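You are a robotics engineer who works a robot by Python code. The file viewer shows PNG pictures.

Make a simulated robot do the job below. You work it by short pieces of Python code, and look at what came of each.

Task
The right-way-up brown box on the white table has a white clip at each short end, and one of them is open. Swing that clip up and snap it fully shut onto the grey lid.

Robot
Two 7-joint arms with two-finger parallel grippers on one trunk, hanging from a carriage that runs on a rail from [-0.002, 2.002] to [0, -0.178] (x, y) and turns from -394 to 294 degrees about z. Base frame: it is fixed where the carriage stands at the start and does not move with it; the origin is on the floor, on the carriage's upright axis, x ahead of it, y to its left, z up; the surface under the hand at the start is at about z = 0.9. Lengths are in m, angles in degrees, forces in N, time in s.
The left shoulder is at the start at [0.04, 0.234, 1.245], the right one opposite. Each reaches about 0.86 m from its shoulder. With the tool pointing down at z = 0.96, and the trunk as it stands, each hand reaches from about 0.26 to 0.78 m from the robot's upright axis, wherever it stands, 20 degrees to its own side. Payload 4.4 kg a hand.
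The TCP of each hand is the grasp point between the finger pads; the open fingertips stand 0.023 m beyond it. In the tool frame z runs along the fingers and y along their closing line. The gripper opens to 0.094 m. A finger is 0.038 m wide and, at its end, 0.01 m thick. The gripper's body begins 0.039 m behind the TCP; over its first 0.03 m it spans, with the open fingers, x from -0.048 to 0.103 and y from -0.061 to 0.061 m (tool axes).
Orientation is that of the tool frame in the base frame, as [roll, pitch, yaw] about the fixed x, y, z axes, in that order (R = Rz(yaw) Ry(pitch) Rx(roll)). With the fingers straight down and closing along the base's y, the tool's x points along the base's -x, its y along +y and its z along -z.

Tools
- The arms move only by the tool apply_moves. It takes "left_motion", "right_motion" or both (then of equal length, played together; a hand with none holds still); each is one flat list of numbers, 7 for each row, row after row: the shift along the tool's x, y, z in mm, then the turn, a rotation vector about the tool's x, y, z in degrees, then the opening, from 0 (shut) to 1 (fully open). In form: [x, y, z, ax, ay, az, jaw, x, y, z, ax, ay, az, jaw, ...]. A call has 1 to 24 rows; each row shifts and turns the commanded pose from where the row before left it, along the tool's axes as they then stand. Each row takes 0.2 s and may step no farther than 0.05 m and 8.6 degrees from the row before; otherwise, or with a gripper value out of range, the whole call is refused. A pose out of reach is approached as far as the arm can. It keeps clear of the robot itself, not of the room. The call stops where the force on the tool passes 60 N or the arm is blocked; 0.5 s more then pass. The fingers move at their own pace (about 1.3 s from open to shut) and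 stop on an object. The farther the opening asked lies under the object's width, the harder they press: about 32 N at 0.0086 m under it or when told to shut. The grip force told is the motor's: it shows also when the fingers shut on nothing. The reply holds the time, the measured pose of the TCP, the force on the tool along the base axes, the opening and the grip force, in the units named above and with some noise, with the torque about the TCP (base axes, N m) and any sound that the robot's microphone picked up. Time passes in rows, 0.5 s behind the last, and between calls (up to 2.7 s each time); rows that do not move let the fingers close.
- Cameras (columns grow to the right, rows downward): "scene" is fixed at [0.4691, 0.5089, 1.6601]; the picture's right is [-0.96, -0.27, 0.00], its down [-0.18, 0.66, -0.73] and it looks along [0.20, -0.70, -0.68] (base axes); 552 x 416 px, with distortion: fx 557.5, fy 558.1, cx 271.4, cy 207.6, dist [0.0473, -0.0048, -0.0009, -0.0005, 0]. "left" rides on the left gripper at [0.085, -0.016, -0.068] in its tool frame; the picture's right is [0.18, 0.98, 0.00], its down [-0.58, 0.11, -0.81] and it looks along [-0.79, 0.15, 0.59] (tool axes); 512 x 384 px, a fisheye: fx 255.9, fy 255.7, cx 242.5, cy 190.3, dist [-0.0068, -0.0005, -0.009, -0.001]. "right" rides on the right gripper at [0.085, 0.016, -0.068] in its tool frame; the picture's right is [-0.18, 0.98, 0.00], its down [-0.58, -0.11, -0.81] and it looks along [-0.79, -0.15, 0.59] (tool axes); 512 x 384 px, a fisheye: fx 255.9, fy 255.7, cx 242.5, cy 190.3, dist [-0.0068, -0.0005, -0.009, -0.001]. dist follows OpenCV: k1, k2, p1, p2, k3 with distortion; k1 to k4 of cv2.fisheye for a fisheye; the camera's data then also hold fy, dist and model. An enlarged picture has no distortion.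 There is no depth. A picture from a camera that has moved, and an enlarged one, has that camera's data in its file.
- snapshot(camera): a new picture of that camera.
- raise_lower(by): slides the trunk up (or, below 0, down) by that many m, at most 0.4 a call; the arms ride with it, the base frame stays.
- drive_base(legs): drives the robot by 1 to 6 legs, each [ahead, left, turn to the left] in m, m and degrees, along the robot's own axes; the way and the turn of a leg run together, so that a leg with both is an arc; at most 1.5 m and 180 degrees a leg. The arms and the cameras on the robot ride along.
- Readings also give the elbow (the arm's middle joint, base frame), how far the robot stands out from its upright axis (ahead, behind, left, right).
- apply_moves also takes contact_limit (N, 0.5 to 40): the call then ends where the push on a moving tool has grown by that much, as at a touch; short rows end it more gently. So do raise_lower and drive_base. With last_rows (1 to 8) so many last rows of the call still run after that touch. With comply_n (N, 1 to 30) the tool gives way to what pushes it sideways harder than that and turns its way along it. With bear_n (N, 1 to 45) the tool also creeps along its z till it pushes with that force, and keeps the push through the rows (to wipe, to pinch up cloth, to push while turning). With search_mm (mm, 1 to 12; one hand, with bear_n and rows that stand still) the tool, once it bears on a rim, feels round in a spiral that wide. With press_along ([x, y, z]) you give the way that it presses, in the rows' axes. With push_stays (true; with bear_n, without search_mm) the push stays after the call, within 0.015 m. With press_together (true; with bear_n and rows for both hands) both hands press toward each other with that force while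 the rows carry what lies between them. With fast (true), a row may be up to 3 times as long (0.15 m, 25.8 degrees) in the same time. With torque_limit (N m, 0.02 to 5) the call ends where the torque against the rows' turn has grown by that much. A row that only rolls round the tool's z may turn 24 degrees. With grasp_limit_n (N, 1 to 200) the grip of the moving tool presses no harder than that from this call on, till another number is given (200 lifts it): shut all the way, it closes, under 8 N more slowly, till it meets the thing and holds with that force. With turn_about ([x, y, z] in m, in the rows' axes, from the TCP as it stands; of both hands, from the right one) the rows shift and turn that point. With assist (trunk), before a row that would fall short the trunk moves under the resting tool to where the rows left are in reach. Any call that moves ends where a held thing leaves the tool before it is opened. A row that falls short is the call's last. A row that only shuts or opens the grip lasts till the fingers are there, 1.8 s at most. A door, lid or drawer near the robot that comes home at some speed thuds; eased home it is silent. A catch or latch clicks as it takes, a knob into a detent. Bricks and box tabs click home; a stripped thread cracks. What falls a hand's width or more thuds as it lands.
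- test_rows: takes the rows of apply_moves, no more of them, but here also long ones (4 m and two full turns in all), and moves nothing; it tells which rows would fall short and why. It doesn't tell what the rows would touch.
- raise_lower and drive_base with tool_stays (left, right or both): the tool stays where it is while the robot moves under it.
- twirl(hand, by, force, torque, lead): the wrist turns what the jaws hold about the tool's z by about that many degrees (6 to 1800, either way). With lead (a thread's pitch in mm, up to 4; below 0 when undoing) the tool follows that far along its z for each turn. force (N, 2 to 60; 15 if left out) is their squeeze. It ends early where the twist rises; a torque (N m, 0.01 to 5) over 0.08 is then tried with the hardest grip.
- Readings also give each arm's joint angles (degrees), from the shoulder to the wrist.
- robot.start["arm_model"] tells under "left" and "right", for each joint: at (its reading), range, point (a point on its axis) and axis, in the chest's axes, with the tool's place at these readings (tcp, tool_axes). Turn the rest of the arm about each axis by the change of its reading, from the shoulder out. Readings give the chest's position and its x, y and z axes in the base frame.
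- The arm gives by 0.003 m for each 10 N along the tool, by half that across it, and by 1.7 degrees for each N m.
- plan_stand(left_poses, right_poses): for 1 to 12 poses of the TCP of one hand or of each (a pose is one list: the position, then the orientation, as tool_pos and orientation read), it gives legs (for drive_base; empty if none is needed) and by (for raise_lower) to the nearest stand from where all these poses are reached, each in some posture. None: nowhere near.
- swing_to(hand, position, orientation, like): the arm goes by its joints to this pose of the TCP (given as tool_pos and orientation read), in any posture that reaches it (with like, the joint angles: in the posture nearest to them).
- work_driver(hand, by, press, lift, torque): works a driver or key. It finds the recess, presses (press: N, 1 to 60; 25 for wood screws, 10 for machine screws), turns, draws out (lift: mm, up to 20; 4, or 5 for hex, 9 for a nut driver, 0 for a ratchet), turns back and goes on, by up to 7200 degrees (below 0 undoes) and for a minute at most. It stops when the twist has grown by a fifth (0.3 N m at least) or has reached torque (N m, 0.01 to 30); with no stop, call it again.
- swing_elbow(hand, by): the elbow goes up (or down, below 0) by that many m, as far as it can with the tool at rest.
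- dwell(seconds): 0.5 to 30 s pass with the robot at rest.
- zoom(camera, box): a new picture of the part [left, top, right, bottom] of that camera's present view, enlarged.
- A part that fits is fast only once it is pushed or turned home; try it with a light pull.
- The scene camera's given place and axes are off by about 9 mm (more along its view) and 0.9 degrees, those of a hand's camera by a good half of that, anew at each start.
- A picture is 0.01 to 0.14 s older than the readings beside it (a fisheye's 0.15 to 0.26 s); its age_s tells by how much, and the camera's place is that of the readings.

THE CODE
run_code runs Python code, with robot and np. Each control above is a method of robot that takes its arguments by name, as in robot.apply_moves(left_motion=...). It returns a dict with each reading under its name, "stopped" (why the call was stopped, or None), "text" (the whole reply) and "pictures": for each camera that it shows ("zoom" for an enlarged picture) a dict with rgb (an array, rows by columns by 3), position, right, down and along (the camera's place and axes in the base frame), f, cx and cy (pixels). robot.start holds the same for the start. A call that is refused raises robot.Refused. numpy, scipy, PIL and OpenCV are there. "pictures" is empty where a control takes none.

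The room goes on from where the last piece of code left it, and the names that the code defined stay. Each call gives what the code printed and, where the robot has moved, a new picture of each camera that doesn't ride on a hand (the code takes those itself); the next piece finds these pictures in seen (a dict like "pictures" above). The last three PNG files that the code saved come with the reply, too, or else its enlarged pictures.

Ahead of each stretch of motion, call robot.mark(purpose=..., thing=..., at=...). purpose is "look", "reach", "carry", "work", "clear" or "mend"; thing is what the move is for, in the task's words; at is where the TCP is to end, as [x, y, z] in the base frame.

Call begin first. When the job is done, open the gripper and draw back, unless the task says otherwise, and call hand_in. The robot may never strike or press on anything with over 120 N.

Request:
begin()

```text
The code runs in /workdir/runs/start0.
time_s: 0.0
left_tool_pos: [0.543, 0.2901, 1.1854]
left_orientation: [179.9, 0.0, -179.9]
left_wrist_force: [0.0, 0.7, 0.9]
left_ft_torque: [0.01, 0.0, 0.0]
left_finger_gap: 0.0939
left_grasp_force: 0.0
left_joint angles: [96.2, 50.0, -82.4, 95.8, -84.6, 101.9, -133.2]
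left_elbow: [0.3018, 0.502, 1.2778]
right_tool_pos: [0.582, -0.1589, 1.2588]
right_orientation: [180.0, -0.1, 179.9]
right_wrist_force: [-0.9, 0.4, -0.7]
right_ft_torque: [-0.01, -0.03, 0.04]
right_finger_gap: 0.0941
right_grasp_force: 0.0
right_joint angles: [106.1, 29.6, -86.8, 80.7, -77.7, 103.1, -127.0]
right_elbow: [0.3669, -0.3886, 1.342]
trunk travel left (down, up): [-0.382, 0.388]
robot x, y, heading: [-0.0026, 0.0004, 0.0]
stands out: [0.636, 0.094, 0.576, 0.465]
chest position: [-0.0002, 0.0001, 1.2449]
chest axes: [[1.0, 0.0, 0.0], [0.0, 1.0, 0.0], [0.0, 0.0, 1.0]]
at 0 s; pictures: scene
```

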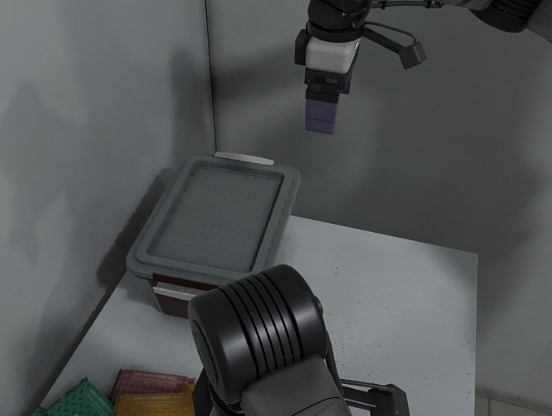

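```python
from PIL import Image
print(robot.start.keys())
P={}
for c in ['scene','left','right']:
    r=robot.snapshot(camera=c)
    p=r['pictures'][c]; P[c]=p
    print(c,{k:v for k,v in p.items() if k!='rgb'})
    Image.fromarray(p['rgb']).resize((p['rgb'].shape[1]*2,p['rgb'].shape[0]*2),Image.LANCZOS).save(f'{c}0.png')
print(robot.start['arm_model'])
```

```text
dict_keys(['stopped', 'text', 'time_s', 'left_tool_pos', 'left_orientation', 'left_wrist_force', 'left_ft_torque', 'left_finger_gap', 'left_grasp_force', 'left_joint angles', 'left_elbow', 'right_tool_pos', 'right_orientation', 'right_wrist_force', 'right_ft_torque', 'right_finger_gap', 'right_grasp_force', 'right_joint angles', 'right_elbow', 'trunk travel left (down, up)', 'robot x, y, heading', 'stands out', 'chest position', 'chest axes', 'pictures', 'arm_model'])
scene {'position': array([0.4691, 0.5089, 1.6601]), 'right': array([-0.9634, -0.2681,  0.    ]), 'down': array([-0.1834,  0.6591, -0.7294]), 'along': array([ 0.1955, -0.7027, -0.6841]), 'f': 557.5, 'cx': 271.4, 'cy': 207.6, 'fy': 558.1, 'dist': array([ 0.0473, -0.0048, -0.0009, -0.0005,  0.    ]), 'model': 'radial', 'age_s': 0.105}
left {'position': array([0.4578, 0.275 , 1.2544]), 'right': array([-0.1873,  0.9823,  0.0018]), 'down': array([0.5808, 0.1092, 0.8066]), 'along': array([ 0.7922,  0.1521, -0.591 ]), 'f': 255.9, 'cx': 242.5, 'cy': 190.3, 'fy': 255.7, 'dist': array([-0.0068, -0.0005, -0.009 , -0.001 ]), 'model': 'fisheye', 'age_s': 0.237}
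right {'position': array([ 0.4963, -0.1435,  1.3276]), 'right': array([ 1.853e-01,  9.826e-01, -1.000e-04]), 'down': array([ 0.5811, -0.1094,  0.8064]), 'along': array([ 0.7924, -0.1495, -0.5913]), 'f': 255.9, 'cx': 242.5, 'cy': 190.3, 'fy': 255.7, 'dist': array([-0.0068, -0.0005, -0.009 , -0.001 ]), 'model': 'fisheye', 'age_s': 0.21}
{'left': {'at': [96.24, 49.96, -82.38, 95.83, -84.63, 101.88, -133.22], 'range': [[-66.0, 170.0], [-23.0, 147.0], [-147.0, 147.0], [2.0, 144.0], [-164.0, 164.0], [-115.0, 115.0], [-172.0, 172.0]], 'point': [[0.04, 0.1614, 0.0], [0.04, 0.2343, 0.0], [0.1118, 0.3204, 0.0079], [0.3026, 0.5011, 0.0329], [0.3948, 0.4487, 0.0572], [0.5433, 0.2911, 0.1028], [0.5433, 0.2911, 0.0478]], 'axis': [[0.0, -1.0, 0.0], [-0.1087, 0.0, 0.9941], [-0.6395, -0.7656, -0.0699], [0.2086, -0.0853, -0.9743], [-0.6711, 0.7121, -0.2061], [0.7278, 0.6858, -0.0003], [0.0001, 0.0003, 1.0]], 'slides': [False, False, False, False, False, False, False], 'tcp': [0.5433, 0.2911, -0.0592], 'tool_axes': [[-1.0, -0.0013, 0.0001], [-0.0013, 1.0, -0.0003], [-0.0001, -0.0003, -1.0]]}, 'right': {'at': [106.07, 29.6, -86.79, 80.74, -77.73, 103.08, -127.02], 'range': [[-66.0, 170.0], [-23.0, 147.0], [-147.0, 147.0], [2.0, 144.0], [-164.0, 164.0], [-115.0, 115.0], [-172.0, 172.0]], 'point': [[0.04, -0.1614, 0.0], [0.04, -0.2344, 0.0], [0.1339, -0.2898, 0.0271], [0.3672, -0.3922, 0.0961], [0.4518, -0.3308, 0.1262], [0.5817, -0.1587, 0.1764], [0.5817, -0.1587, 0.1214]], 'axis': [[0.0, -1.0, 0.0], [0.2769, 0.0, -0.9609], [0.8355, -0.4939, 0.2408], [-0.3031, -0.0487, 0.9517], [0.5868, 0.7774, 0.2266], [-0.7982, 0.6024, -0.0001], [0.0003, 0.0002, -1.0]], 'slides': [False, False, False, False, False, False, False], 'tcp': [0.5817, -0.1587, 0.0144], 'tool_axes': [[-1.0, 0.0004, -0.0003], [0.0004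, 1.0, 0.0002], [0.0003, 0.0002, -1.0]]}}
at 0 s; pictures: scene0.png, left0.png, right0.png
```

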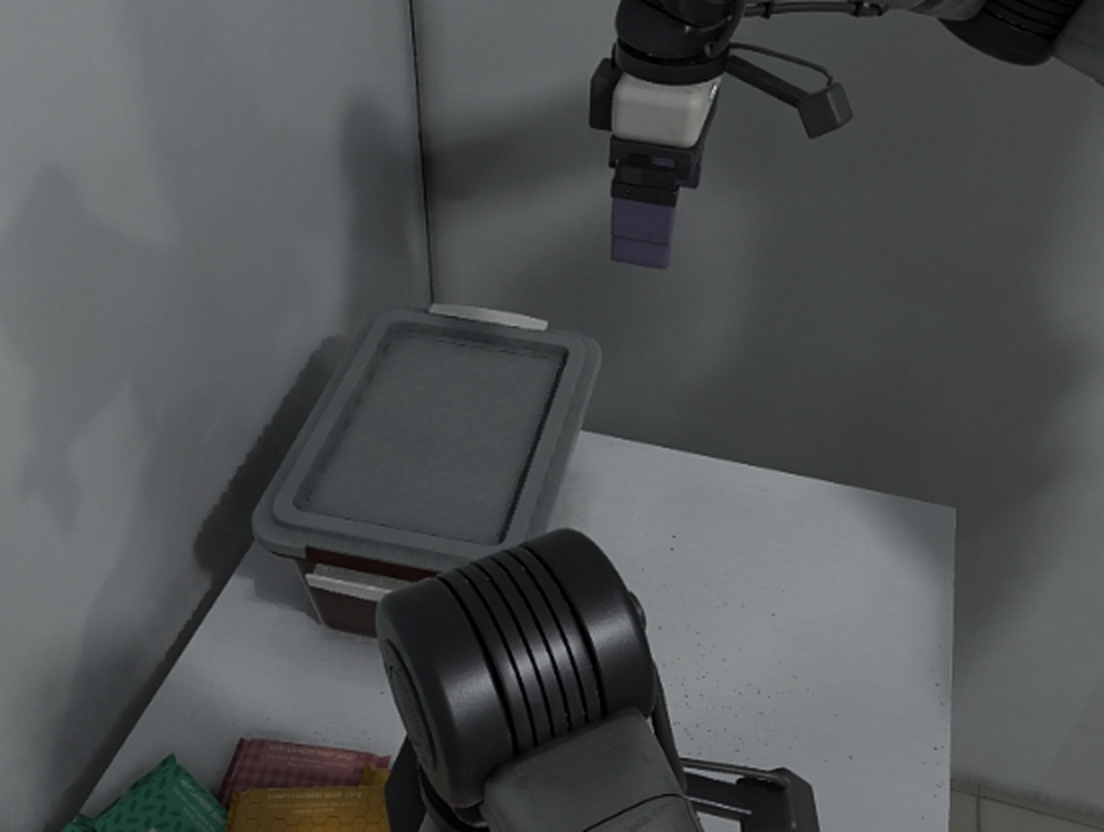

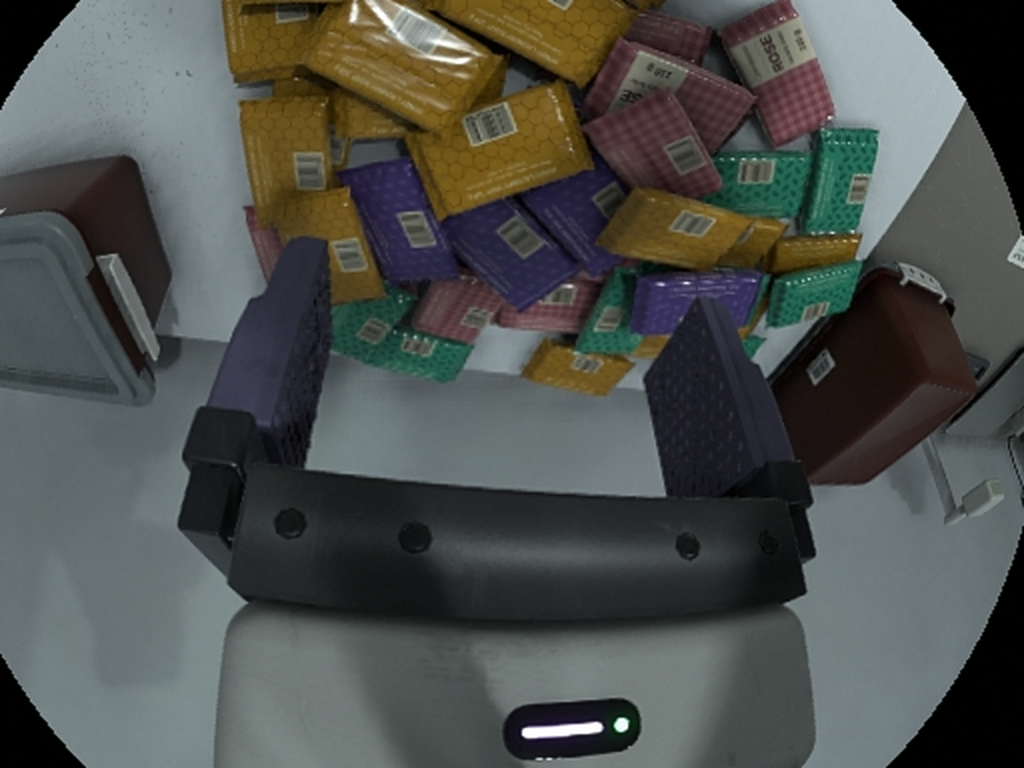

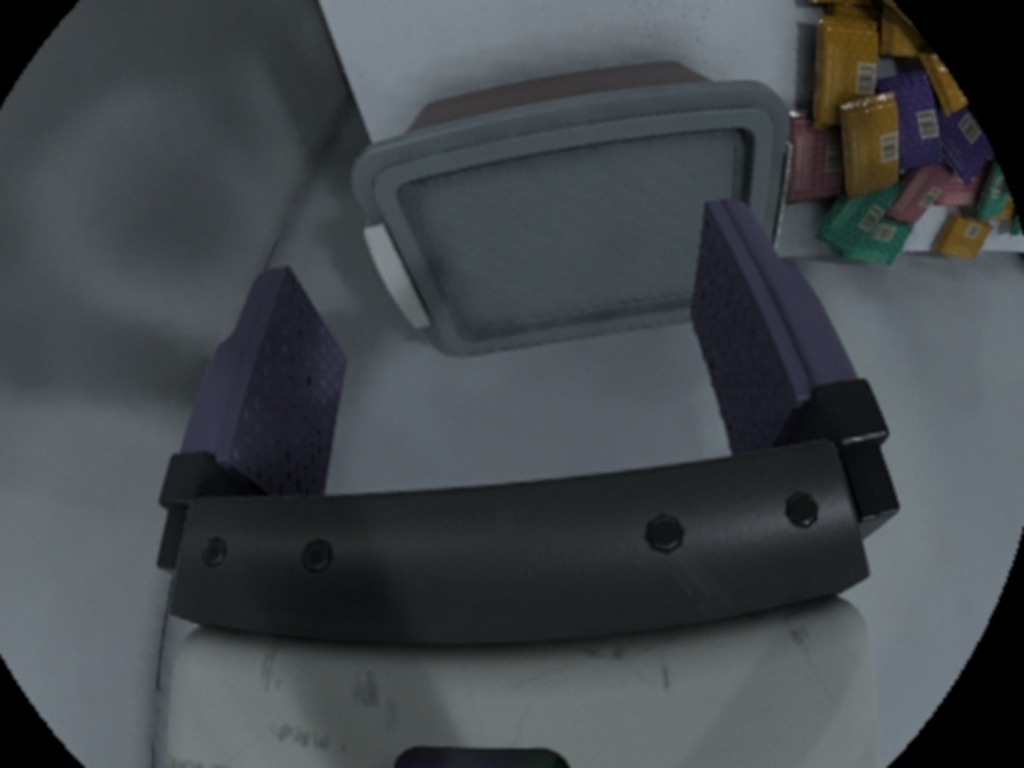

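```python
Z={}
def zoom(cam,box,name):
    r=robot.zoom(camera=cam,box=box)
    p=r['pictures']['zoom']; Z[name]=p
    print(name,p['rgb'].shape,{k:v for k,v in p.items() if k!='rgb'})
    Image.fromarray(p['rgb']).save(name+'.png')
    return p
zoom('scene',[115,230,235,320],'s_near')
zoom('scene',[190,125,310,215],'s_far')
zoom('left',[0,90,140,215],'l_near')
```

```text
s_near (417, 552, 3) {'position': array([0.4691, 0.5089, 1.6601]), 'right': array([-0.9634, -0.2681,  0.    ]), 'down': array([-0.1834,  0.6591, -0.7294]), 'along': array([ 0.1955, -0.7027, -0.6841]), 'f': 2577.6, 'cx': 720.0, 'cy': -102.2, 'age_s': 0.105}
s_far (417, 552, 3) {'position': array([0.4691, 0.5089, 1.6601]), 'right': array([-0.9634, -0.2681,  0.    ]), 'down': array([-0.1834,  0.6591, -0.7294]), 'along': array([ 0.1955, -0.7027, -0.6841]), 'f': 2565.3, 'cx': 374.1, 'cy': 381.1, 'age_s': 0.105}
l_near (512, 512, 3) {'position': array([0.4578, 0.275 , 1.2544]), 'right': array([-0.1873,  0.9823,  0.0018]), 'down': array([0.5808, 0.1092, 0.8066]), 'along': array([ 0.7922,  0.1521, -0.591 ]), 'f': 434.5, 'cx': 696.6, 'cy': 368.1, 'age_s': 0.237}
at 0 s; pictures: s_near.png, s_far.png, l_near.png
```

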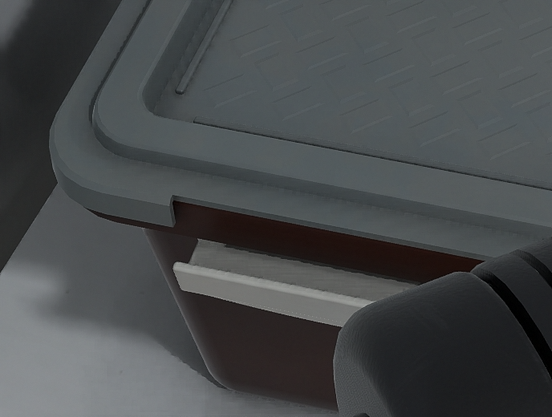

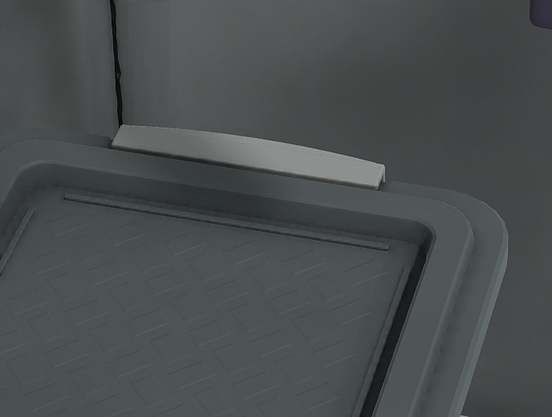

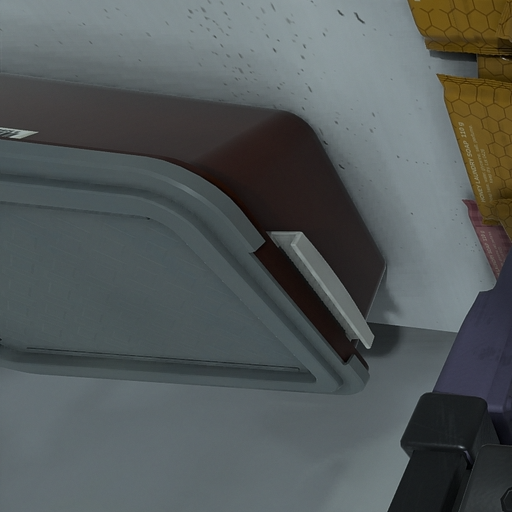

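```python
zoom('left',[35,115,100,190],'l_clip')
zoom('right',[165,85,245,185],'r_far')
zoom('right',[350,30,430,140],'r_near')
```

```text
l_clip (512, 512, 3) {'position': array([0.4578, 0.275 , 1.2544]), 'right': array([-0.1873,  0.9823,  0.0018]), 'down': array([0.5808, 0.1092, 0.8066]), 'along': array([ 0.7922,  0.1521, -0.591 ]), 'f': 1040.0, 'cx': 1161.0, 'cy': 467.6, 'age_s': 0.237}
r_far (512, 512, 3) {'position': array([ 0.4963, -0.1435,  1.3276]), 'right': array([ 1.853e-01,  9.826e-01, -1.000e-04]), 'down': array([ 0.5811, -0.1094,  0.8064]), 'along': array([ 0.7924, -0.1495, -0.5913]), 'f': 1183.8, 'cx': 446.8, 'cy': 536.2, 'age_s': 0.21}
r_near (512, 512, 3) {'position': array([ 0.4963, -0.1435,  1.3276]), 'right': array([ 1.853e-01,  9.826e-01, -1.000e-04]), 'down': array([ 0.5811, -0.1094,  0.8064]), 'along': array([ 0.7924, -0.1495, -0.5913]), 'f': 676.6, 'cx': -280.9, 'cy': 655.5, 'age_s': 0.21}
at 0 s; pictures: l_clip.png, r_far.png, r_near.png
```

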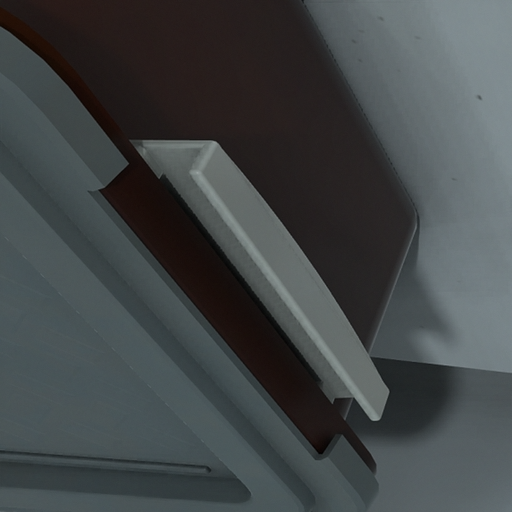

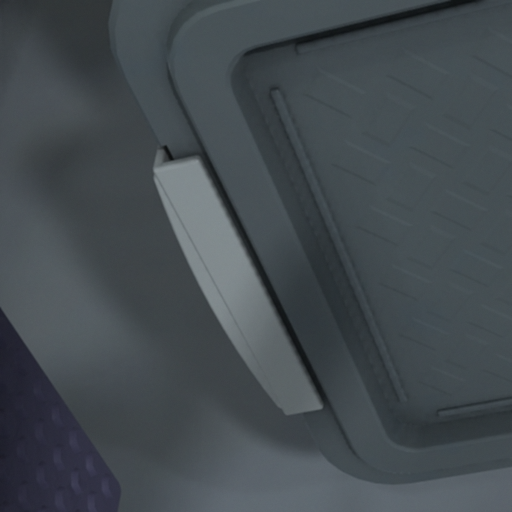

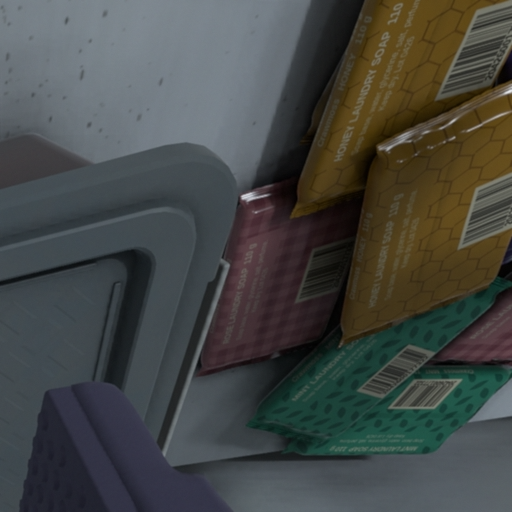

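```python
import cv2
def ray(p,u,v):
    if 'model' in p:
        K=np.array([[p['f'],0,p['cx']],[0,p['fy'],p['cy']],[0,0,1.]])
        pt=np.array([[[u,v]]],float)
        if p['model']=='fisheye': x,y=cv2.fisheye.undistortPoints(pt,K,np.array(p['dist'],float))[0,0]
        else: x,y=cv2.undistortPoints(pt,K,np.array(p['dist'],float))[0,0]
    else:
        x=(u-p['cx'])/p['f']; y=(v-p['cy'])/p['f']
    d=x*p['right']+y*p['down']+p['along']
    return np.array(p['position']),d/np.linalg.norm(d)
def tri(*obs):
    A=np.zeros((3,3));b=np.zeros(3);rs=[]
    for p,u,v in obs:
        o,d=ray(p,u,v);M=np.eye(3)-np.outer(d,d);A+=M;b+=M@o;rs.append((o,M))
    X=np.linalg.solve(A,b)
    return X.round(4),[round(float(np.linalg.norm(M@(X-o)))*1000,1) for o,M in rs]
def onz(p,u,v,z):
    o,d=ray(p,u,v);return (o+d*(z-o[2])/d[2]).round(4)
print('lip tip -x',tri((Z['l_clip'],197,178),(Z['r_near'],225,263)))
print('lip tip +x',tri((Z['l_clip'],375,419),(Z['s_near'],177,264)))
print('lip tip +x',tri((Z['l_clip'],375,419),(Z['s_near'],177,264),(Z['r_near'],163,455)))
print('lip root +x',tri((Z['l_clip'],388,391),(Z['s_near'],183,290)))
print('notch top +x',tri((Z['l_clip'],318,458),(Z['s_near'],172,197)))
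print('notch bot +x',tri((Z['l_clip'],340,435),(Z['s_near'],172,227)))
print('notch -x',tri((Z['l_clip'],92,190),(Z['r_near'],213,281)))
print('far clip tip -x',tri((Z['r_far'],200,157),(Z['s_far'],378,187)))
print('far clip tip +x',tri((Z['r_far'],322,406),(Z['s_far'],112,145)))
print('far clip root -x',tri((Z['r_far'],155,168),(Z['s_far'],384,165)))
print('far clip root +x',tri((Z['r_far'],286,414),(Z['s_far'],122,125)))
print('box bottom +x',tri((Z['l_clip'],418,215),(Z['s_near'],218,385)))
for uv in [(300,115),(385,265)]: print(onz(Z['l_near'],*uv,0.9))
for uv in [(478,254),(292,216),(475,410),(125,278),(40,405)]: print('table',onz(P['scene'],*uv,0.9))
```

```text
lip tip -x (array([0.6786, 0.0503, 1.0187]), [8.2, 8.2])
lip tip +x (array([0.7603, 0.0765, 1.0441]), [0.2, 0.2])
lip tip +x (array([0.7769, 0.058 , 1.0208]), [10.3, 5.1, 6.3])
lip root +x (array([0.7598, 0.0766, 1.0327]), [0.8, 0.8])
notch top +x (array([0.7663, 0.0628, 1.0573]), [0.2, 0.2])
notch bot +x (array([0.7661, 0.0659, 1.0477]), [0.5, 0.5])
notch -x (array([0.6742, 0.0371, 1.0351]), [6.3, 6.3])
far clip tip -x (array([ 0.6838, -0.2499,  1.0332]), [8.0, 8.0])
far clip tip +x (array([ 0.789 , -0.2418,  1.0379]), [6.9, 6.9])
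far clip root -x (array([ 0.6851, -0.264 ,  1.0332]), [8.0, 8.0])
far clip root +x (array([ 0.7896, -0.255 ,  1.0386]), [7.3, 7.3])
box bottom +x (array([0.7775, 0.0418, 0.9328]), [1.5, 1.5])
[0.6662 0.0054 0.9   ]
[0.8145 0.0135 0.9   ]
table [ 0.2908 -0.2537  0.9   ]
table [ 0.6409 -0.2595  0.9   ]
table [0.2935 0.0565 0.9   ]
table [ 0.8849 -0.0297  0.9   ]
table [0.8949 0.2154 0.9   ]
at 0 s; pictures: none, as the robot has not moved
```

```python
from PIL import ImageDraw
def show(name,scale=2,gamma=0.7,grid=True,pts=None,out=None,crop=None):
    p=Z[name] if name in Z else P[name]
    a=(255*(p['rgb']/255.)**gamma).astype(np.uint8)
    im=Image.fromarray(a)
    x0,y0=0,0
    if crop: im=im.crop(crop);x0,y0=crop[:2]
    w,h=im.size
    im=im.resize((w*scale,h*scale),Image.BICUBIC)
    d=ImageDraw.Draw(im)
    if grid:
        st=50 if scale<=3 else 10
        for x in range(-(-x0//st)*st,x0+w,st):
            X=(x-x0+.5)*scale; d.line([X,0,X,8],fill='yellow');d.text((X+2,8),str(x),fill='yellow')
        for y in range(-(-y0//st)*st,y0+h,st):
            Y=(y-y0+.5)*scale; d.line([0,Y,8,Y],fill='yellow');d.text((10,Y-4),str(y),fill='yellow')
    if pts is not None:
        for u,v in pts:
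            X=(u-x0+.5)*scale;Y=(v-y0+.5)*scale;d.ellipse([X-2,Y-2,X+2,Y+2],outline='red')
    im.save((out or name)+'.png')
zoom('scene',[285,70,365,140],'s_rhand'); show('s_rhand')
zoom('scene',[120,140,310,320],'s_box'); show('s_box')
zoom('right',[170,20,400,190],'r_box'); show('r_box')
```

```text
s_rhand (417, 552, 3) {'position': array([0.4691, 0.5089, 1.6601]), 'right': array([-0.9634, -0.2681,  0.    ]), 'down': array([-0.1834,  0.6591, -0.7294]), 'along': array([ 0.1955, -0.7027, -0.6841]), 'f': 3339.9, 'cx': -44.5, 'cy': 820.7, 'age_s': 0.105}
s_box (417, 552, 3) {'position': array([0.4691, 0.5089, 1.6601]), 'right': array([-0.9634, -0.2681,  0.    ]), 'down': array([-0.1834,  0.6591, -0.7294]), 'along': array([ 0.1955, -0.7027, -0.6841]), 'f': 1295.5, 'cx': 406.2, 'cy': 156.7, 'age_s': 0.105}
r_box (512, 512, 3) {'position': array([ 0.4963, -0.1435,  1.3276]), 'right': array([ 1.853e-01,  9.826e-01, -1.000e-04]), 'down': array([ 0.5811, -0.1094,  0.8064]), 'along': array([ 0.7924, -0.1495, -0.5913]), 'f': 414.3, 'cx': 144.2, 'cy': 455.0, 'age_s': 0.21}
at 0 s; pictures: s_rhand.png, s_box.png, r_box.png
```

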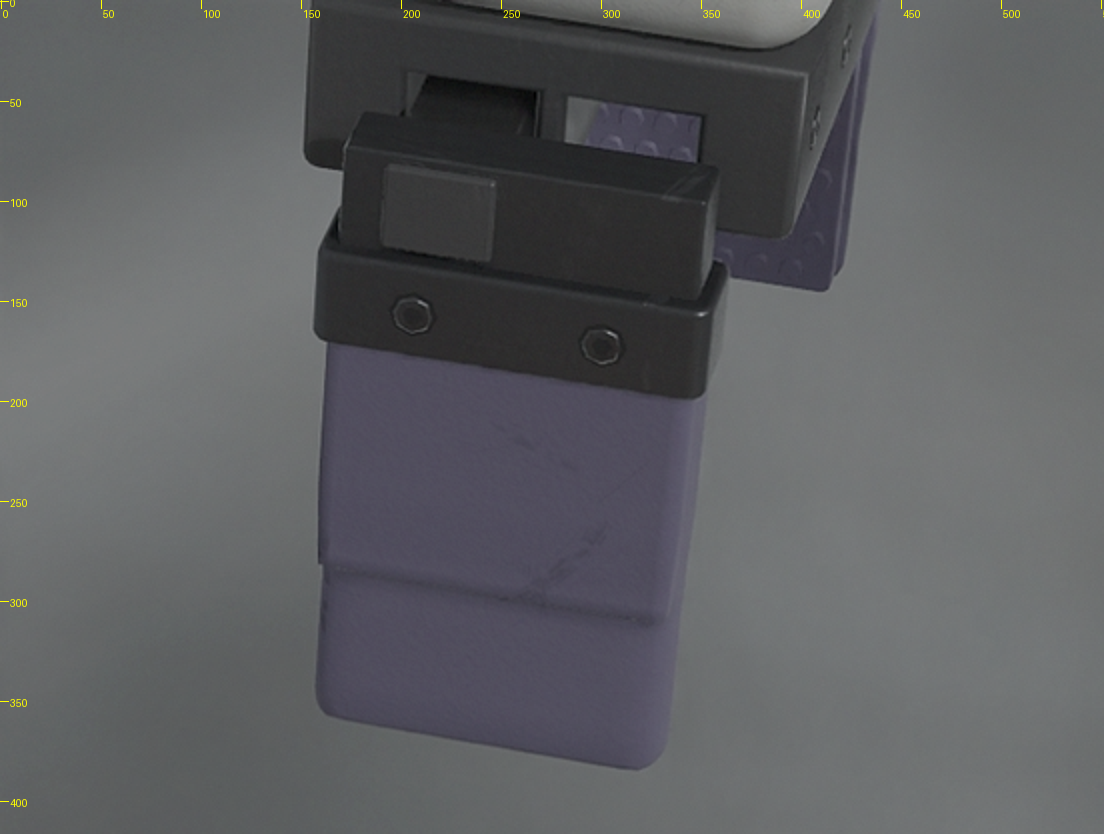

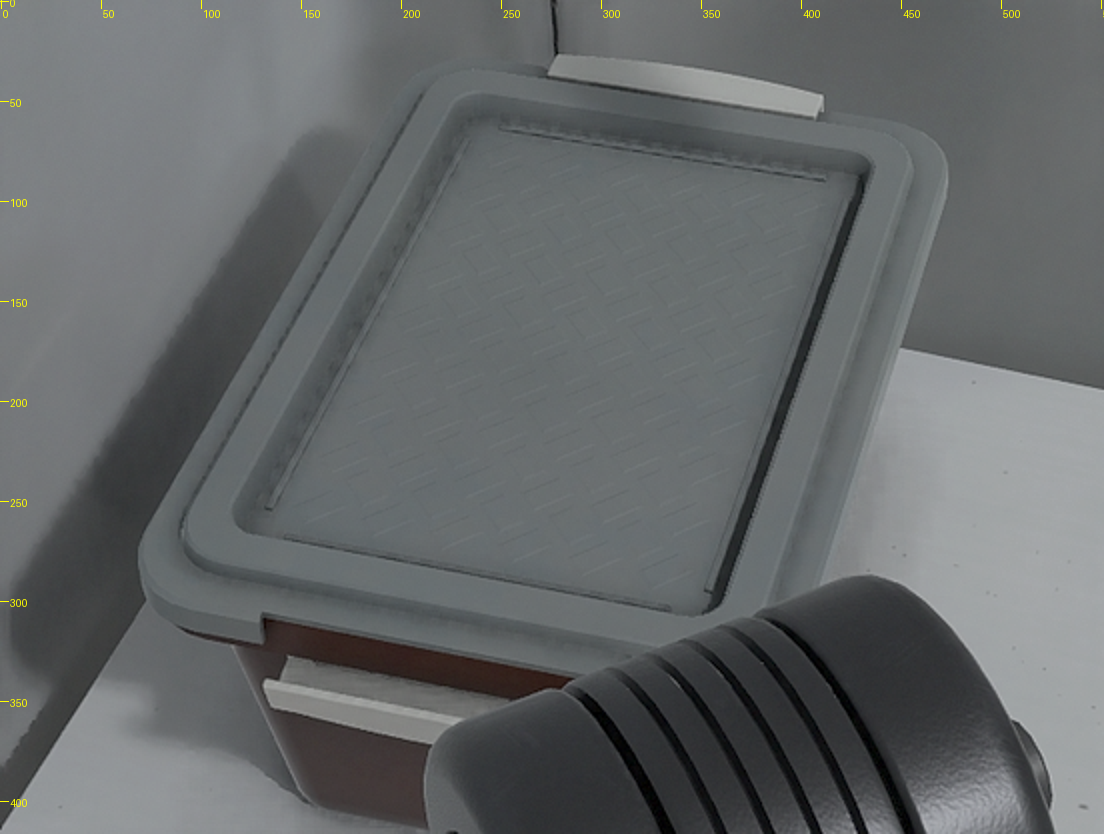

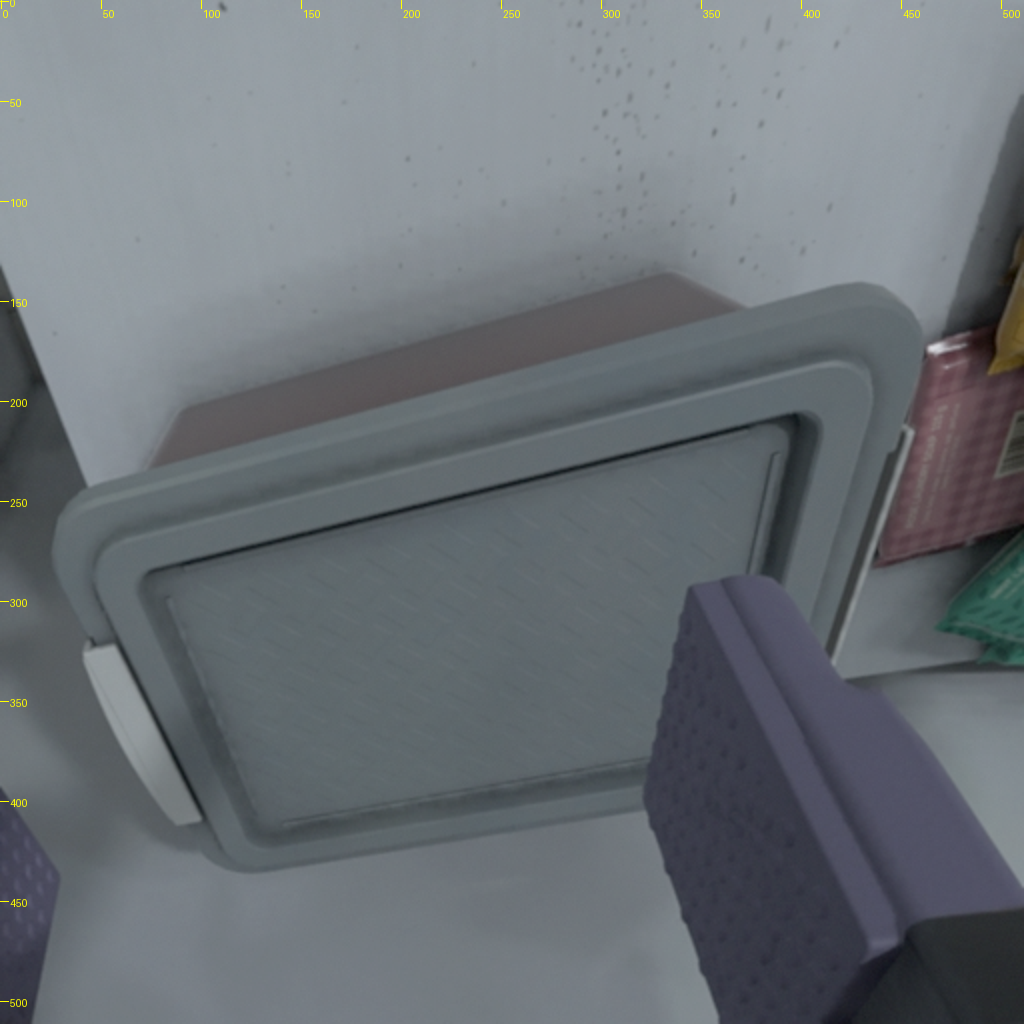

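```python
show('l_near')
zoom('left',[90,110,200,240],'l_f1'); show('l_f1')
zoom('left',[305,135,415,260],'l_f2'); show('l_f2')
```

```text
l_f1 (512, 512, 3) {'position': array([0.4578, 0.275 , 1.2544]), 'right': array([-0.1873,  0.9823,  0.0018]), 'down': array([0.5808, 0.1092, 0.8066]), 'along': array([ 0.7922,  0.1521, -0.591 ]), 'f': 853.3, 'cx': 630.6, 'cy': 319.1, 'age_s': 0.237}
l_f2 (512, 512, 3) {'position': array([0.4578, 0.275 , 1.2544]), 'right': array([-0.1873,  0.9823,  0.0018]), 'down': array([0.5808, 0.1092, 0.8066]), 'along': array([ 0.7922,  0.1521, -0.591 ]), 'f': 854.0, 'cx': -205.8, 'cy': 224.8, 'age_s': 0.237}
at 0 s; pictures: l_near.png, l_f1.png, l_f2.png
```

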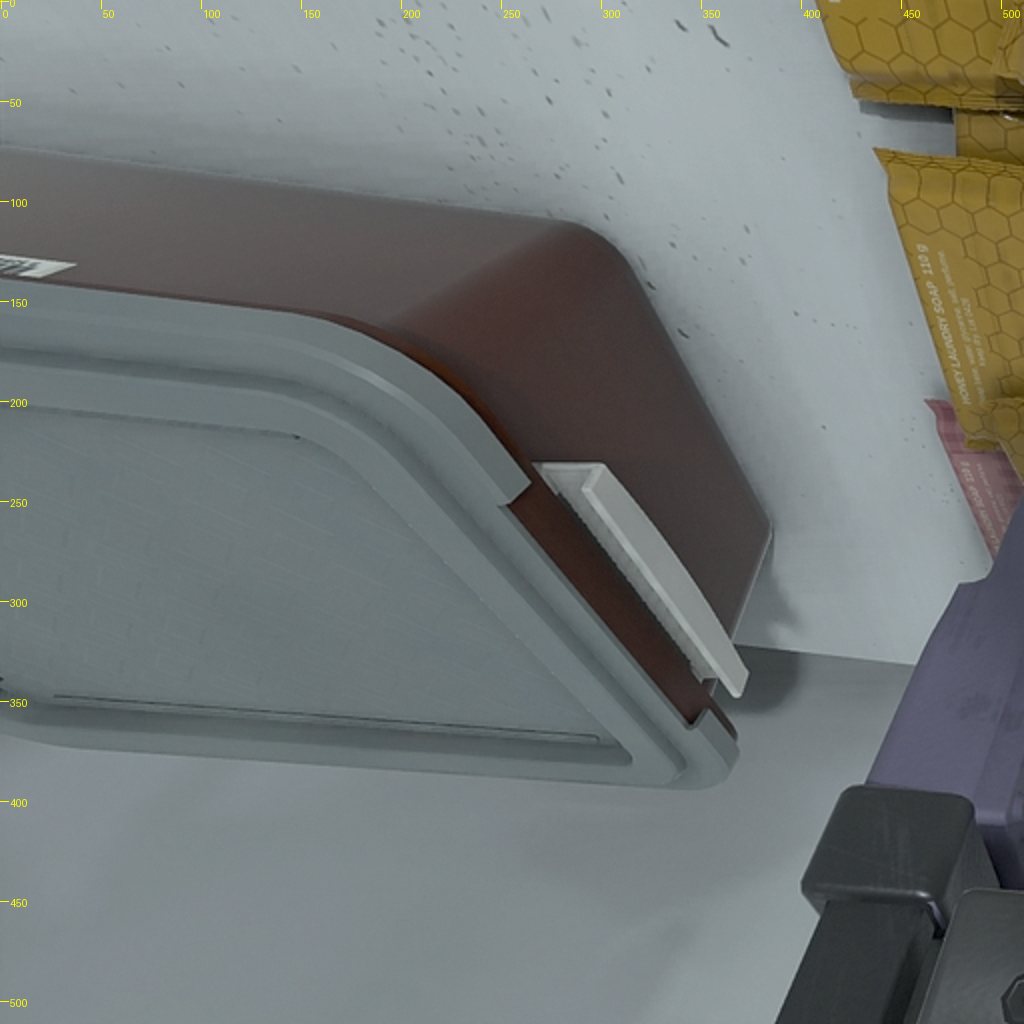

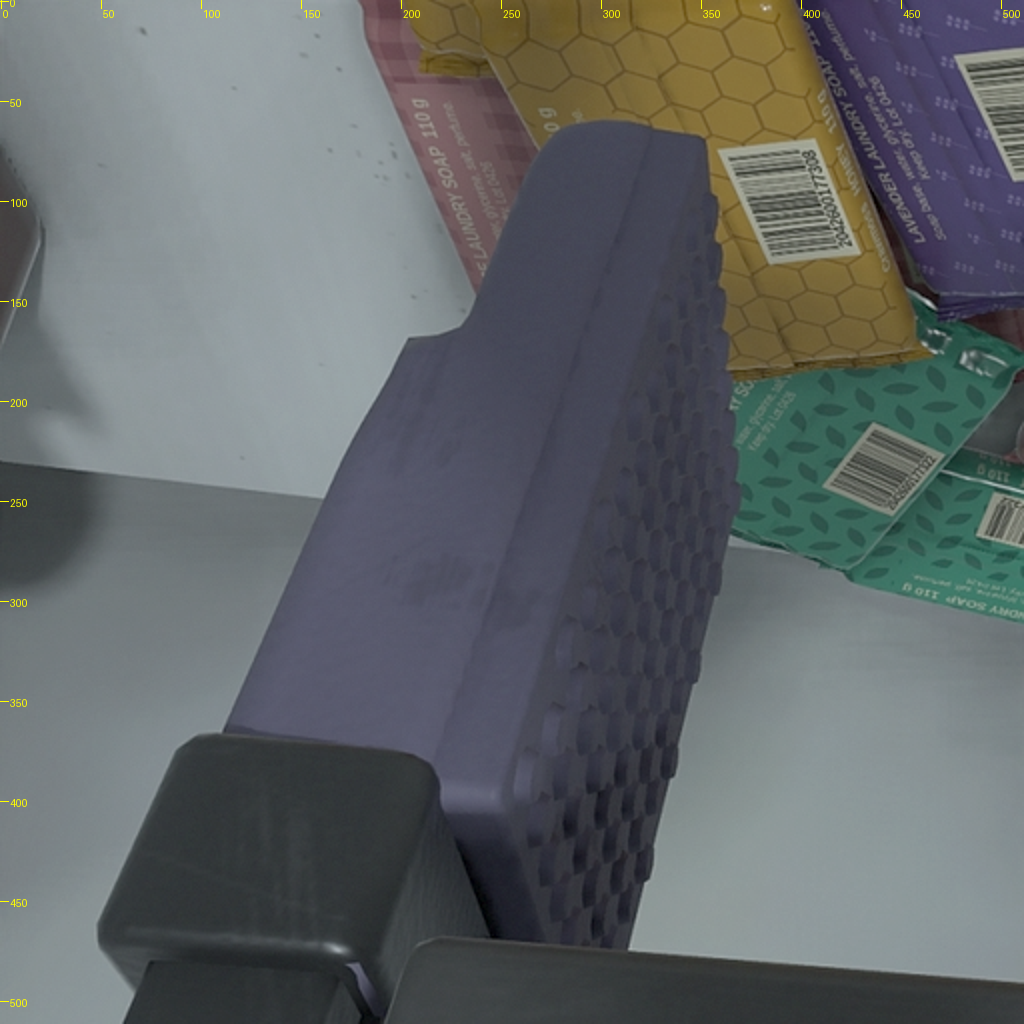

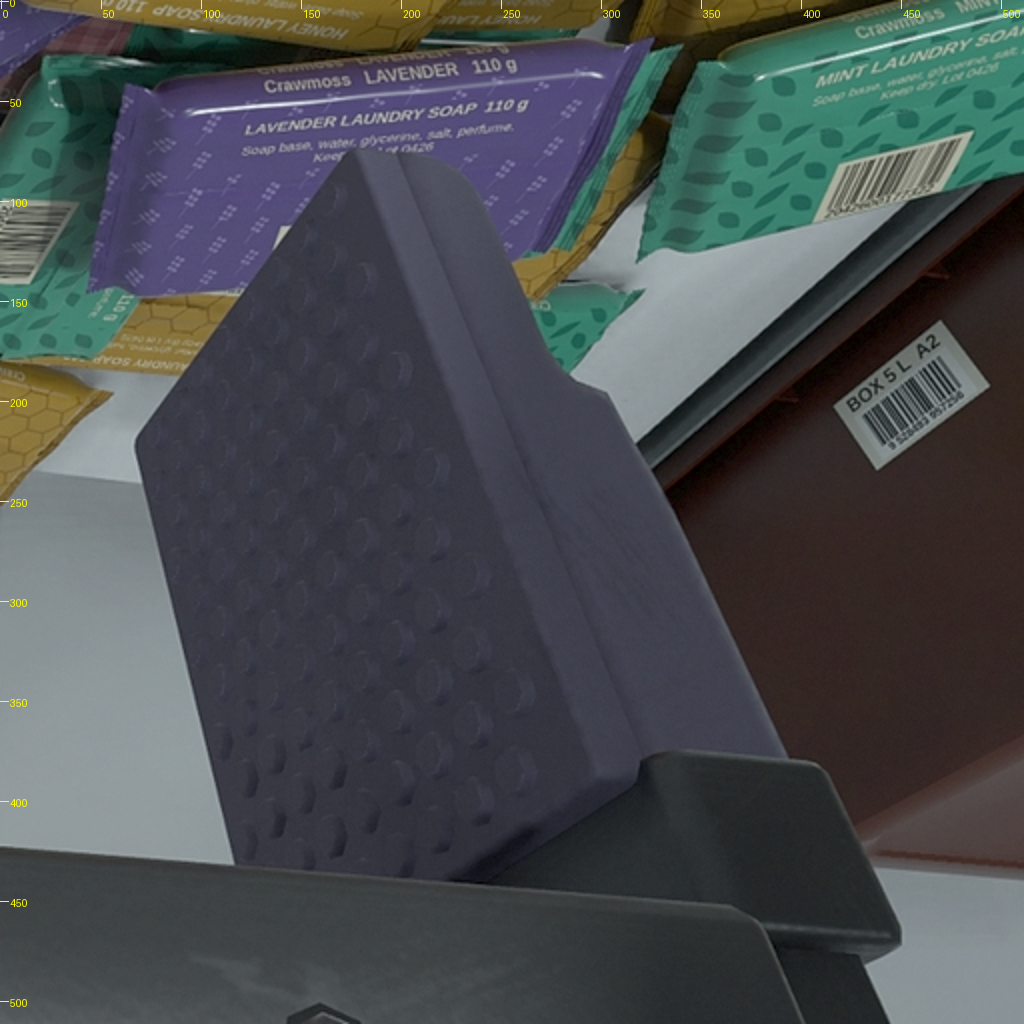

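```python
from scipy.spatial.transform import Rotation as Rot
def proj(p,X):
    X=np.atleast_2d(X)-p['position']
    c=np.stack([X@p['right'],X@p['down'],X@p['along']],1)
    if 'model' in p:
        K=np.array([[p['f'],0,p['cx']],[0,p['fy'],p['cy']],[0,0,1.]])
        if p['model']=='fisheye': return cv2.fisheye.projectPoints(c[None],np.zeros(3),np.zeros(3),K,np.array(p['dist'],float))[0].reshape(-1,2)
        return cv2.projectPoints(c,np.zeros(3),np.zeros(3),K,np.array(p['dist'],float))[0].reshape(-1,2)
    return np.stack([p['f']*c[:,0]/c[:,2]+p['cx'],p['f']*c[:,1]/c[:,2]+p['cy']],1)
S=robot.start
def pose(r,h): return np.array(r[h+'_tool_pos']),Rot.from_euler('xyz',r[h+'_orientation'],degrees=True).as_matrix()
pl,Rl=pose(S,'left');pr,Rr=pose(S,'right')
for nm,t in [('l_f1',(0.019,-0.047,0.023)),('l_f1',(-0.019,-0.047,0.023)),('l_f2',(0.019,0.047,0.023)),('l_f2',(-0.019,0.047,0.023))]:
    print(nm,t,proj(Z[nm],pl+Rl@t).round())
for t in [(0.019,0.047,0.023),(-0.019,0.047,0.023),(-0.019,-0.047,0.023)]: print('r',t,proj(Z['r_box'],pr+Rr@t).round())
for t in [(-0.019,0.057,0.023),(0.019,0.057,0.023),(0.019,-0.047,0.023)]: print('s',t,proj(Z['s_rhand'],pr+Rr@t).round())
zoom('scene',[280,230,420,400],'s_tab')
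zoom('left',[0,0,140,130],'l_tab')
zoom('right',[230,0,420,70],'r_tab')
xs=np.arange(0.40,0.80,0.0005);ys=np.arange(-0.2,0.15,0.0005)
G=np.stack(np.meshgrid(xs,ys,indexing='ij'),-1).reshape(-1,2)
G=np.c_[G,np.full(len(G),0.9)]
for nm in ['s_tab','l_tab','r_tab']:
    uv=proj(Z[nm],G).reshape(len(xs),len(ys),2).astype(np.float32)
    w=cv2.remap(Z[nm]['rgb'],uv[...,0],uv[...,1],cv2.INTER_CUBIC)
    Image.fromarray(np.clip((w-60.)*2.2,0,255).astype(np.uint8)).save('w_'+nm+'.png')
```

```text
l_f1 (0.019, -0.047, 0.023) [[264.  -9.]]
l_f1 (-0.019, -0.047, 0.023) [[302. 208.]]
l_f2 (0.019, 0.047, 0.023) [[150.  12.]]
l_f2 (-0.019, 0.047, 0.023) [[ 36. 185.]]
r (0.019, 0.047, 0.023) [[320. 299.]]
r (-0.019, 0.047, 0.023) [[302. 403.]]
r (-0.019, -0.047, 0.023) [[ 26. 437.]]
s (-0.019, 0.057, 0.023) [[120. 295.]]
s (0.019, 0.057, 0.023) [[287. 321.]]
s (0.019, -0.047, 0.023) [[373.  84.]]
s_tab (417, 552, 3) {'position': array([0.4691, 0.5089, 1.6601]), 'right': array([-0.9634, -0.2681,  0.    ]), 'down': array([-0.1834,  0.6591, -0.7294]), 'along': array([ 0.1955, -0.7027, -0.6841]), 'f': 1376.4, 'cx': 82.3, 'cy': -55.2, 'age_s': 0.105}
l_tab (512, 512, 3) {'position': array([0.4578, 0.275 , 1.2544]), 'right': array([-0.1873,  0.9823,  0.0018]), 'down': array([0.5808, 0.1092, 0.8066]), 'along': array([ 0.7922,  0.1521, -0.591 ]), 'f': 270.9, 'cx': 580.8, 'cy': 580.8, 'age_s': 0.237}
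r_tab (512, 512, 3) {'position': array([ 0.4963, -0.1435,  1.3276]), 'right': array([ 1.853e-01,  9.826e-01, -1.000e-04]), 'down': array([ 0.5811, -0.1094,  0.8064]), 'along': array([ 0.7924, -0.1495, -0.5913]), 'f': 419.9, 'cx': 25.3, 'cy': 623.9, 'age_s': 0.21}
at 0 s; pictures: w_s_tab.png, w_l_tab.png, w_r_tab.png
```

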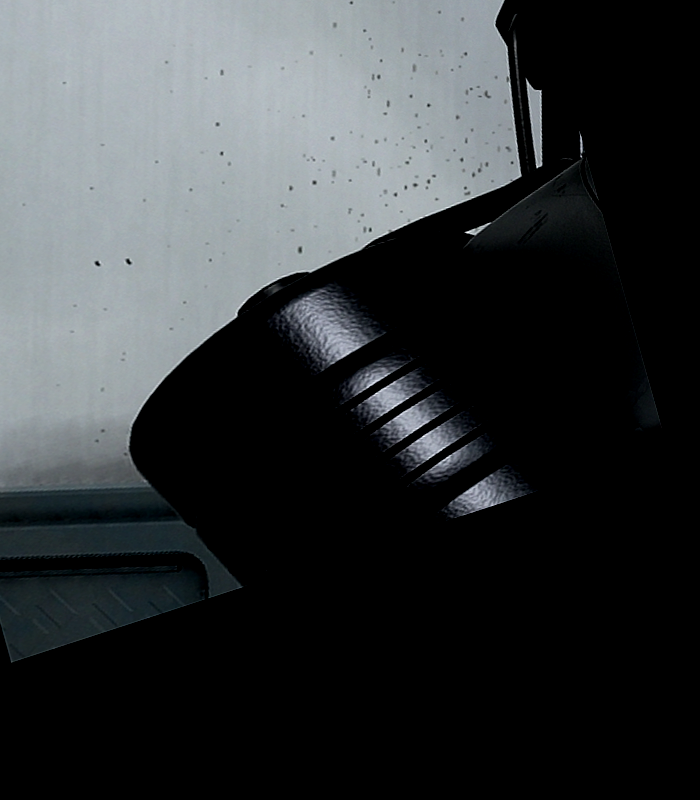

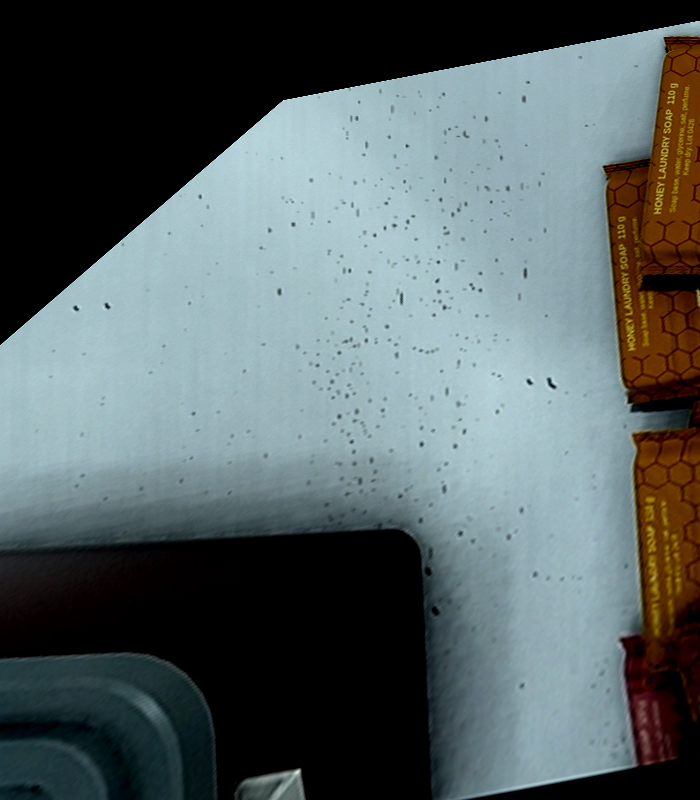

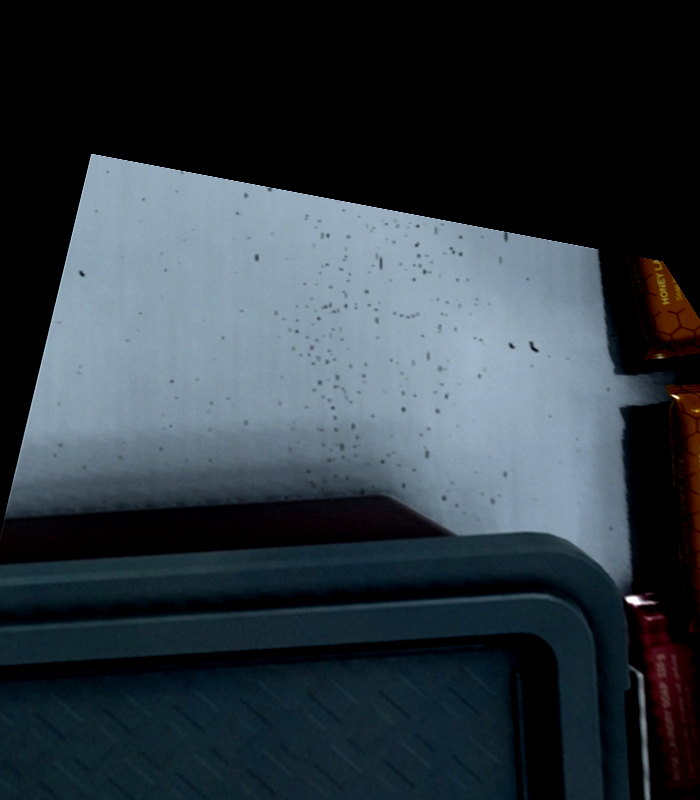

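```python
from scipy.optimize import least_squares
def w2(nm,c,r): 
    u,v=proj(Z[nm],[0.40+r*0.0005,-0.2+c*0.0005,0.9])[0]; return (nm,u,v)
Z['scene0']=P['scene'];Z['right0']=P['right'];Z['left0']=P['left']
camof=lambda nm:{'s':0,'l':1,'r':2}[nm[0]]
pts={
 't1':[w2('s_tab',128,261),w2('l_tab',107,306),w2('r_tab',82,273)],
 't2':[w2('s_tab',300,249),w2('l_tab',279,292),w2('r_tab',257,258)],
 't3':[w2('s_tab',314,182),w2('l_tab',293,224),w2('r_tab',270,189)],
 't4':[w2('l_tab',551,383),w2('r_tab',533,347)],
 't5':[w2('l_tab',521,510),w2('r_tab',505,474)],
 't6':[w2('s_tab',217,124),w2('l_tab',196,167)],
 't7':[w2('s_tab',380,76),w2('l_tab',357,118)],
 't8':[w2('l_tab',401,298),w2('r_tab',381,263)],
 't9':[w2('l_tab',193,413),w2('r_tab',172,381)],
 'tipN':[('l_clip',197,178),('r_near',224,262)],
 'tipF':[('l_clip',375,419),('s_near',177,264)],
 'rootF':[('l_clip',388,391),('s_near',183,290)],
 'notchTF':[('l_clip',318,458),('s_near',172,197)],
 'notchBF':[('l_clip',340,435),('s_near',172,227)],
 'notchTN':[('l_clip',92,190),('r_near',210,281)],
 'ftipN':[('r_far',200,157),('s_far',378,187)],
 'ftipF':[('r_far',322,406),('s_far',112,145)],
 'frootN':[('r_far',155,168),('s_far',384,165)],
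 'frootF':[('r_far',286,414),('s_far',122,125)],
 'rib1':[('r_far',276,91),('s_far',389,245)],
 'rib2':[('r_far',404,401),('s_far',65,195)],
 'rib3':[('r_far',439,413),('s_far',31,211),('l_near',27,348)],
 'rib4':[('l_clip',210,470),('s_near',181,91)],
 'rib5':[('r_near',119,284),('s_box',334,302)],
}
del pts['t6']
known=[('l_f1',352,69,pl+Rl@(0.019,-0.047,0.023)),('l_f1',369,245,pl+Rl@(-0.019,-0.047,0.023)),
('l_f2',175,74,pl+Rl@(0.019,0.047,0.023)),('l_f2',66,220,pl+Rl@(-0.019,0.047,0.023)),
('r_box',344,292,pr+Rr@(0.019,0.047,0.023)),('r_box',322,400,pr+Rr@(-0.019,0.047,0.023)),('r_box',30,438,pr+Rr@(-0.019,-0.047,0.023)),('right0',144,133,pr+Rr@(0.019,-0.047,0.023)),
('s_rhand',157,356,pr+Rr@(-0.019,0.055,0.023)),('s_rhand',331,387,pr+Rr@(0.019,0.055,0.023)),('s_rhand',414,146,pr+Rr@(0.019,-0.047,0.023))]
def corr(p,e):
    B=np.stack([p['right'],p['down'],p['along']],1)
    B2=B@Rot.from_rotvec(e[3:]).as_matrix()
    q=dict(p);q['position']=p['position']+B@e[:3];q['right'],q['down'],q['along']=B2.T
    return q
def perp(q,u,v,X):
    o,d=ray(q,u,v);w=X-o;return w-d*(w@d)
def BA(extra=None,verbose=True):
    names=list(pts)
    X0=np.array([tri(*[(Z[n],u,v) for n,u,v in pts[k]])[0] for k in names])
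    def res(x):
        E=x[:18].reshape(3,6);zt=x[18];X=dict(zip(names,x[19:].reshape(-1,3)))
        Q={}
        def q(n):
            if n not in Q: Q[n]=corr(Z[n],E[camof(n)])
            return Q[n]
        r=[]
        for k in names:
            for n,u,v in pts[k]: r+=list(perp(q(n),u,v,X[k])/0.0007)
            if k[0]=='t' and k[1].isdigit(): r.append((X[k][2]-zt)/0.0003)
        for n,u,v,W in known: r+=list(perp(q(n),u,v,W)/0.0008)
        for i,(sp,sa) in enumerate([(0.009,0.9),(0.005,0.5),(0.005,0.5)]):
            r+=list(E[i,:3]/sp)+list(E[i,3:]/np.radians(sa))
        r.append((zt-0.9)/0.005)
        for a,b in [('rib1','rib2'),('rib2','rib3'),('rib3','rib4'),('rib4','rib5'),('rib5','rib1'),('tipN','tipF'),('ftipN','ftipF'),('frootN','frootF'),('notchTF','notchTN')]:
            r.append((X[a][2]-X[b][2])/0.0007)
        if extra: r+=extra(X)
        return np.array(r)
    s=least_squares(res,np.r_[np.zeros(18),0.9,X0.ravel()],loss='soft_l1',x_scale=0.001)
    E=s.x[:18].reshape(3,6);X=dict(zip(names,s.x[19:].reshape(-1,3)))
    if verbose:
        print('cost',s.cost,'max',abs(s.fun).max(),'zt',s.x[18]);print(np.c_[E[:,:3]*1000,np.degrees(E[:,3:])].round(2))
        for k in names: print(k,X[k].round(4))
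    return E,X
E,X=BA()
C=lambda n:corr(Z[n],E[camof(n)])
```

```text
cost 16.887767855991324 max 1.8843204939684801 zt 0.8988977620021124
[[-4.35 -9.77 10.11  0.44 -0.2  -0.56]
 [-7.3  -5.94 -9.22  0.1  -0.14 -0.06]
 [-3.03 -1.63  5.16 -0.52 -0.26  0.75]]
t1 [ 0.5431 -0.1603  0.8989]
t2 [ 0.5364 -0.0732  0.8989]
t3 [ 0.5023 -0.0664  0.8989]
t4 [0.5824 0.064  0.8989]
t5 [0.6459 0.0492 0.8989]
t7 [ 0.4487 -0.0336  0.8989]
t8 [ 0.5396 -0.0116  0.8989]
t9 [ 0.5973 -0.1164  0.8989]
tipN [0.6762 0.0395 1.0217]
tipF [0.7831 0.044  1.0219]
rootF [0.7823 0.0441 1.0098]
notchTF [0.7883 0.0306 1.0377]
notchBF [0.7884 0.0335 1.0269]
notchTN [0.6717 0.026  1.0377]
ftipN [ 0.6886 -0.2534  1.0429]
ftipF [ 0.796  -0.2491  1.0428]
frootN [ 0.6899 -0.2672  1.0428]
frootF [ 0.797  -0.2626  1.0428]
rib1 [ 0.677  -0.228   1.0365]
rib2 [ 0.806  -0.222   1.0363]
rib3 [ 0.8149 -0.2107  1.0361]
rib4 [ 0.8057 -0.0126  1.0363]
rib5 [ 0.667  -0.0099  1.0364]
at 0 s; pictures: none, as the robot has not moved
```

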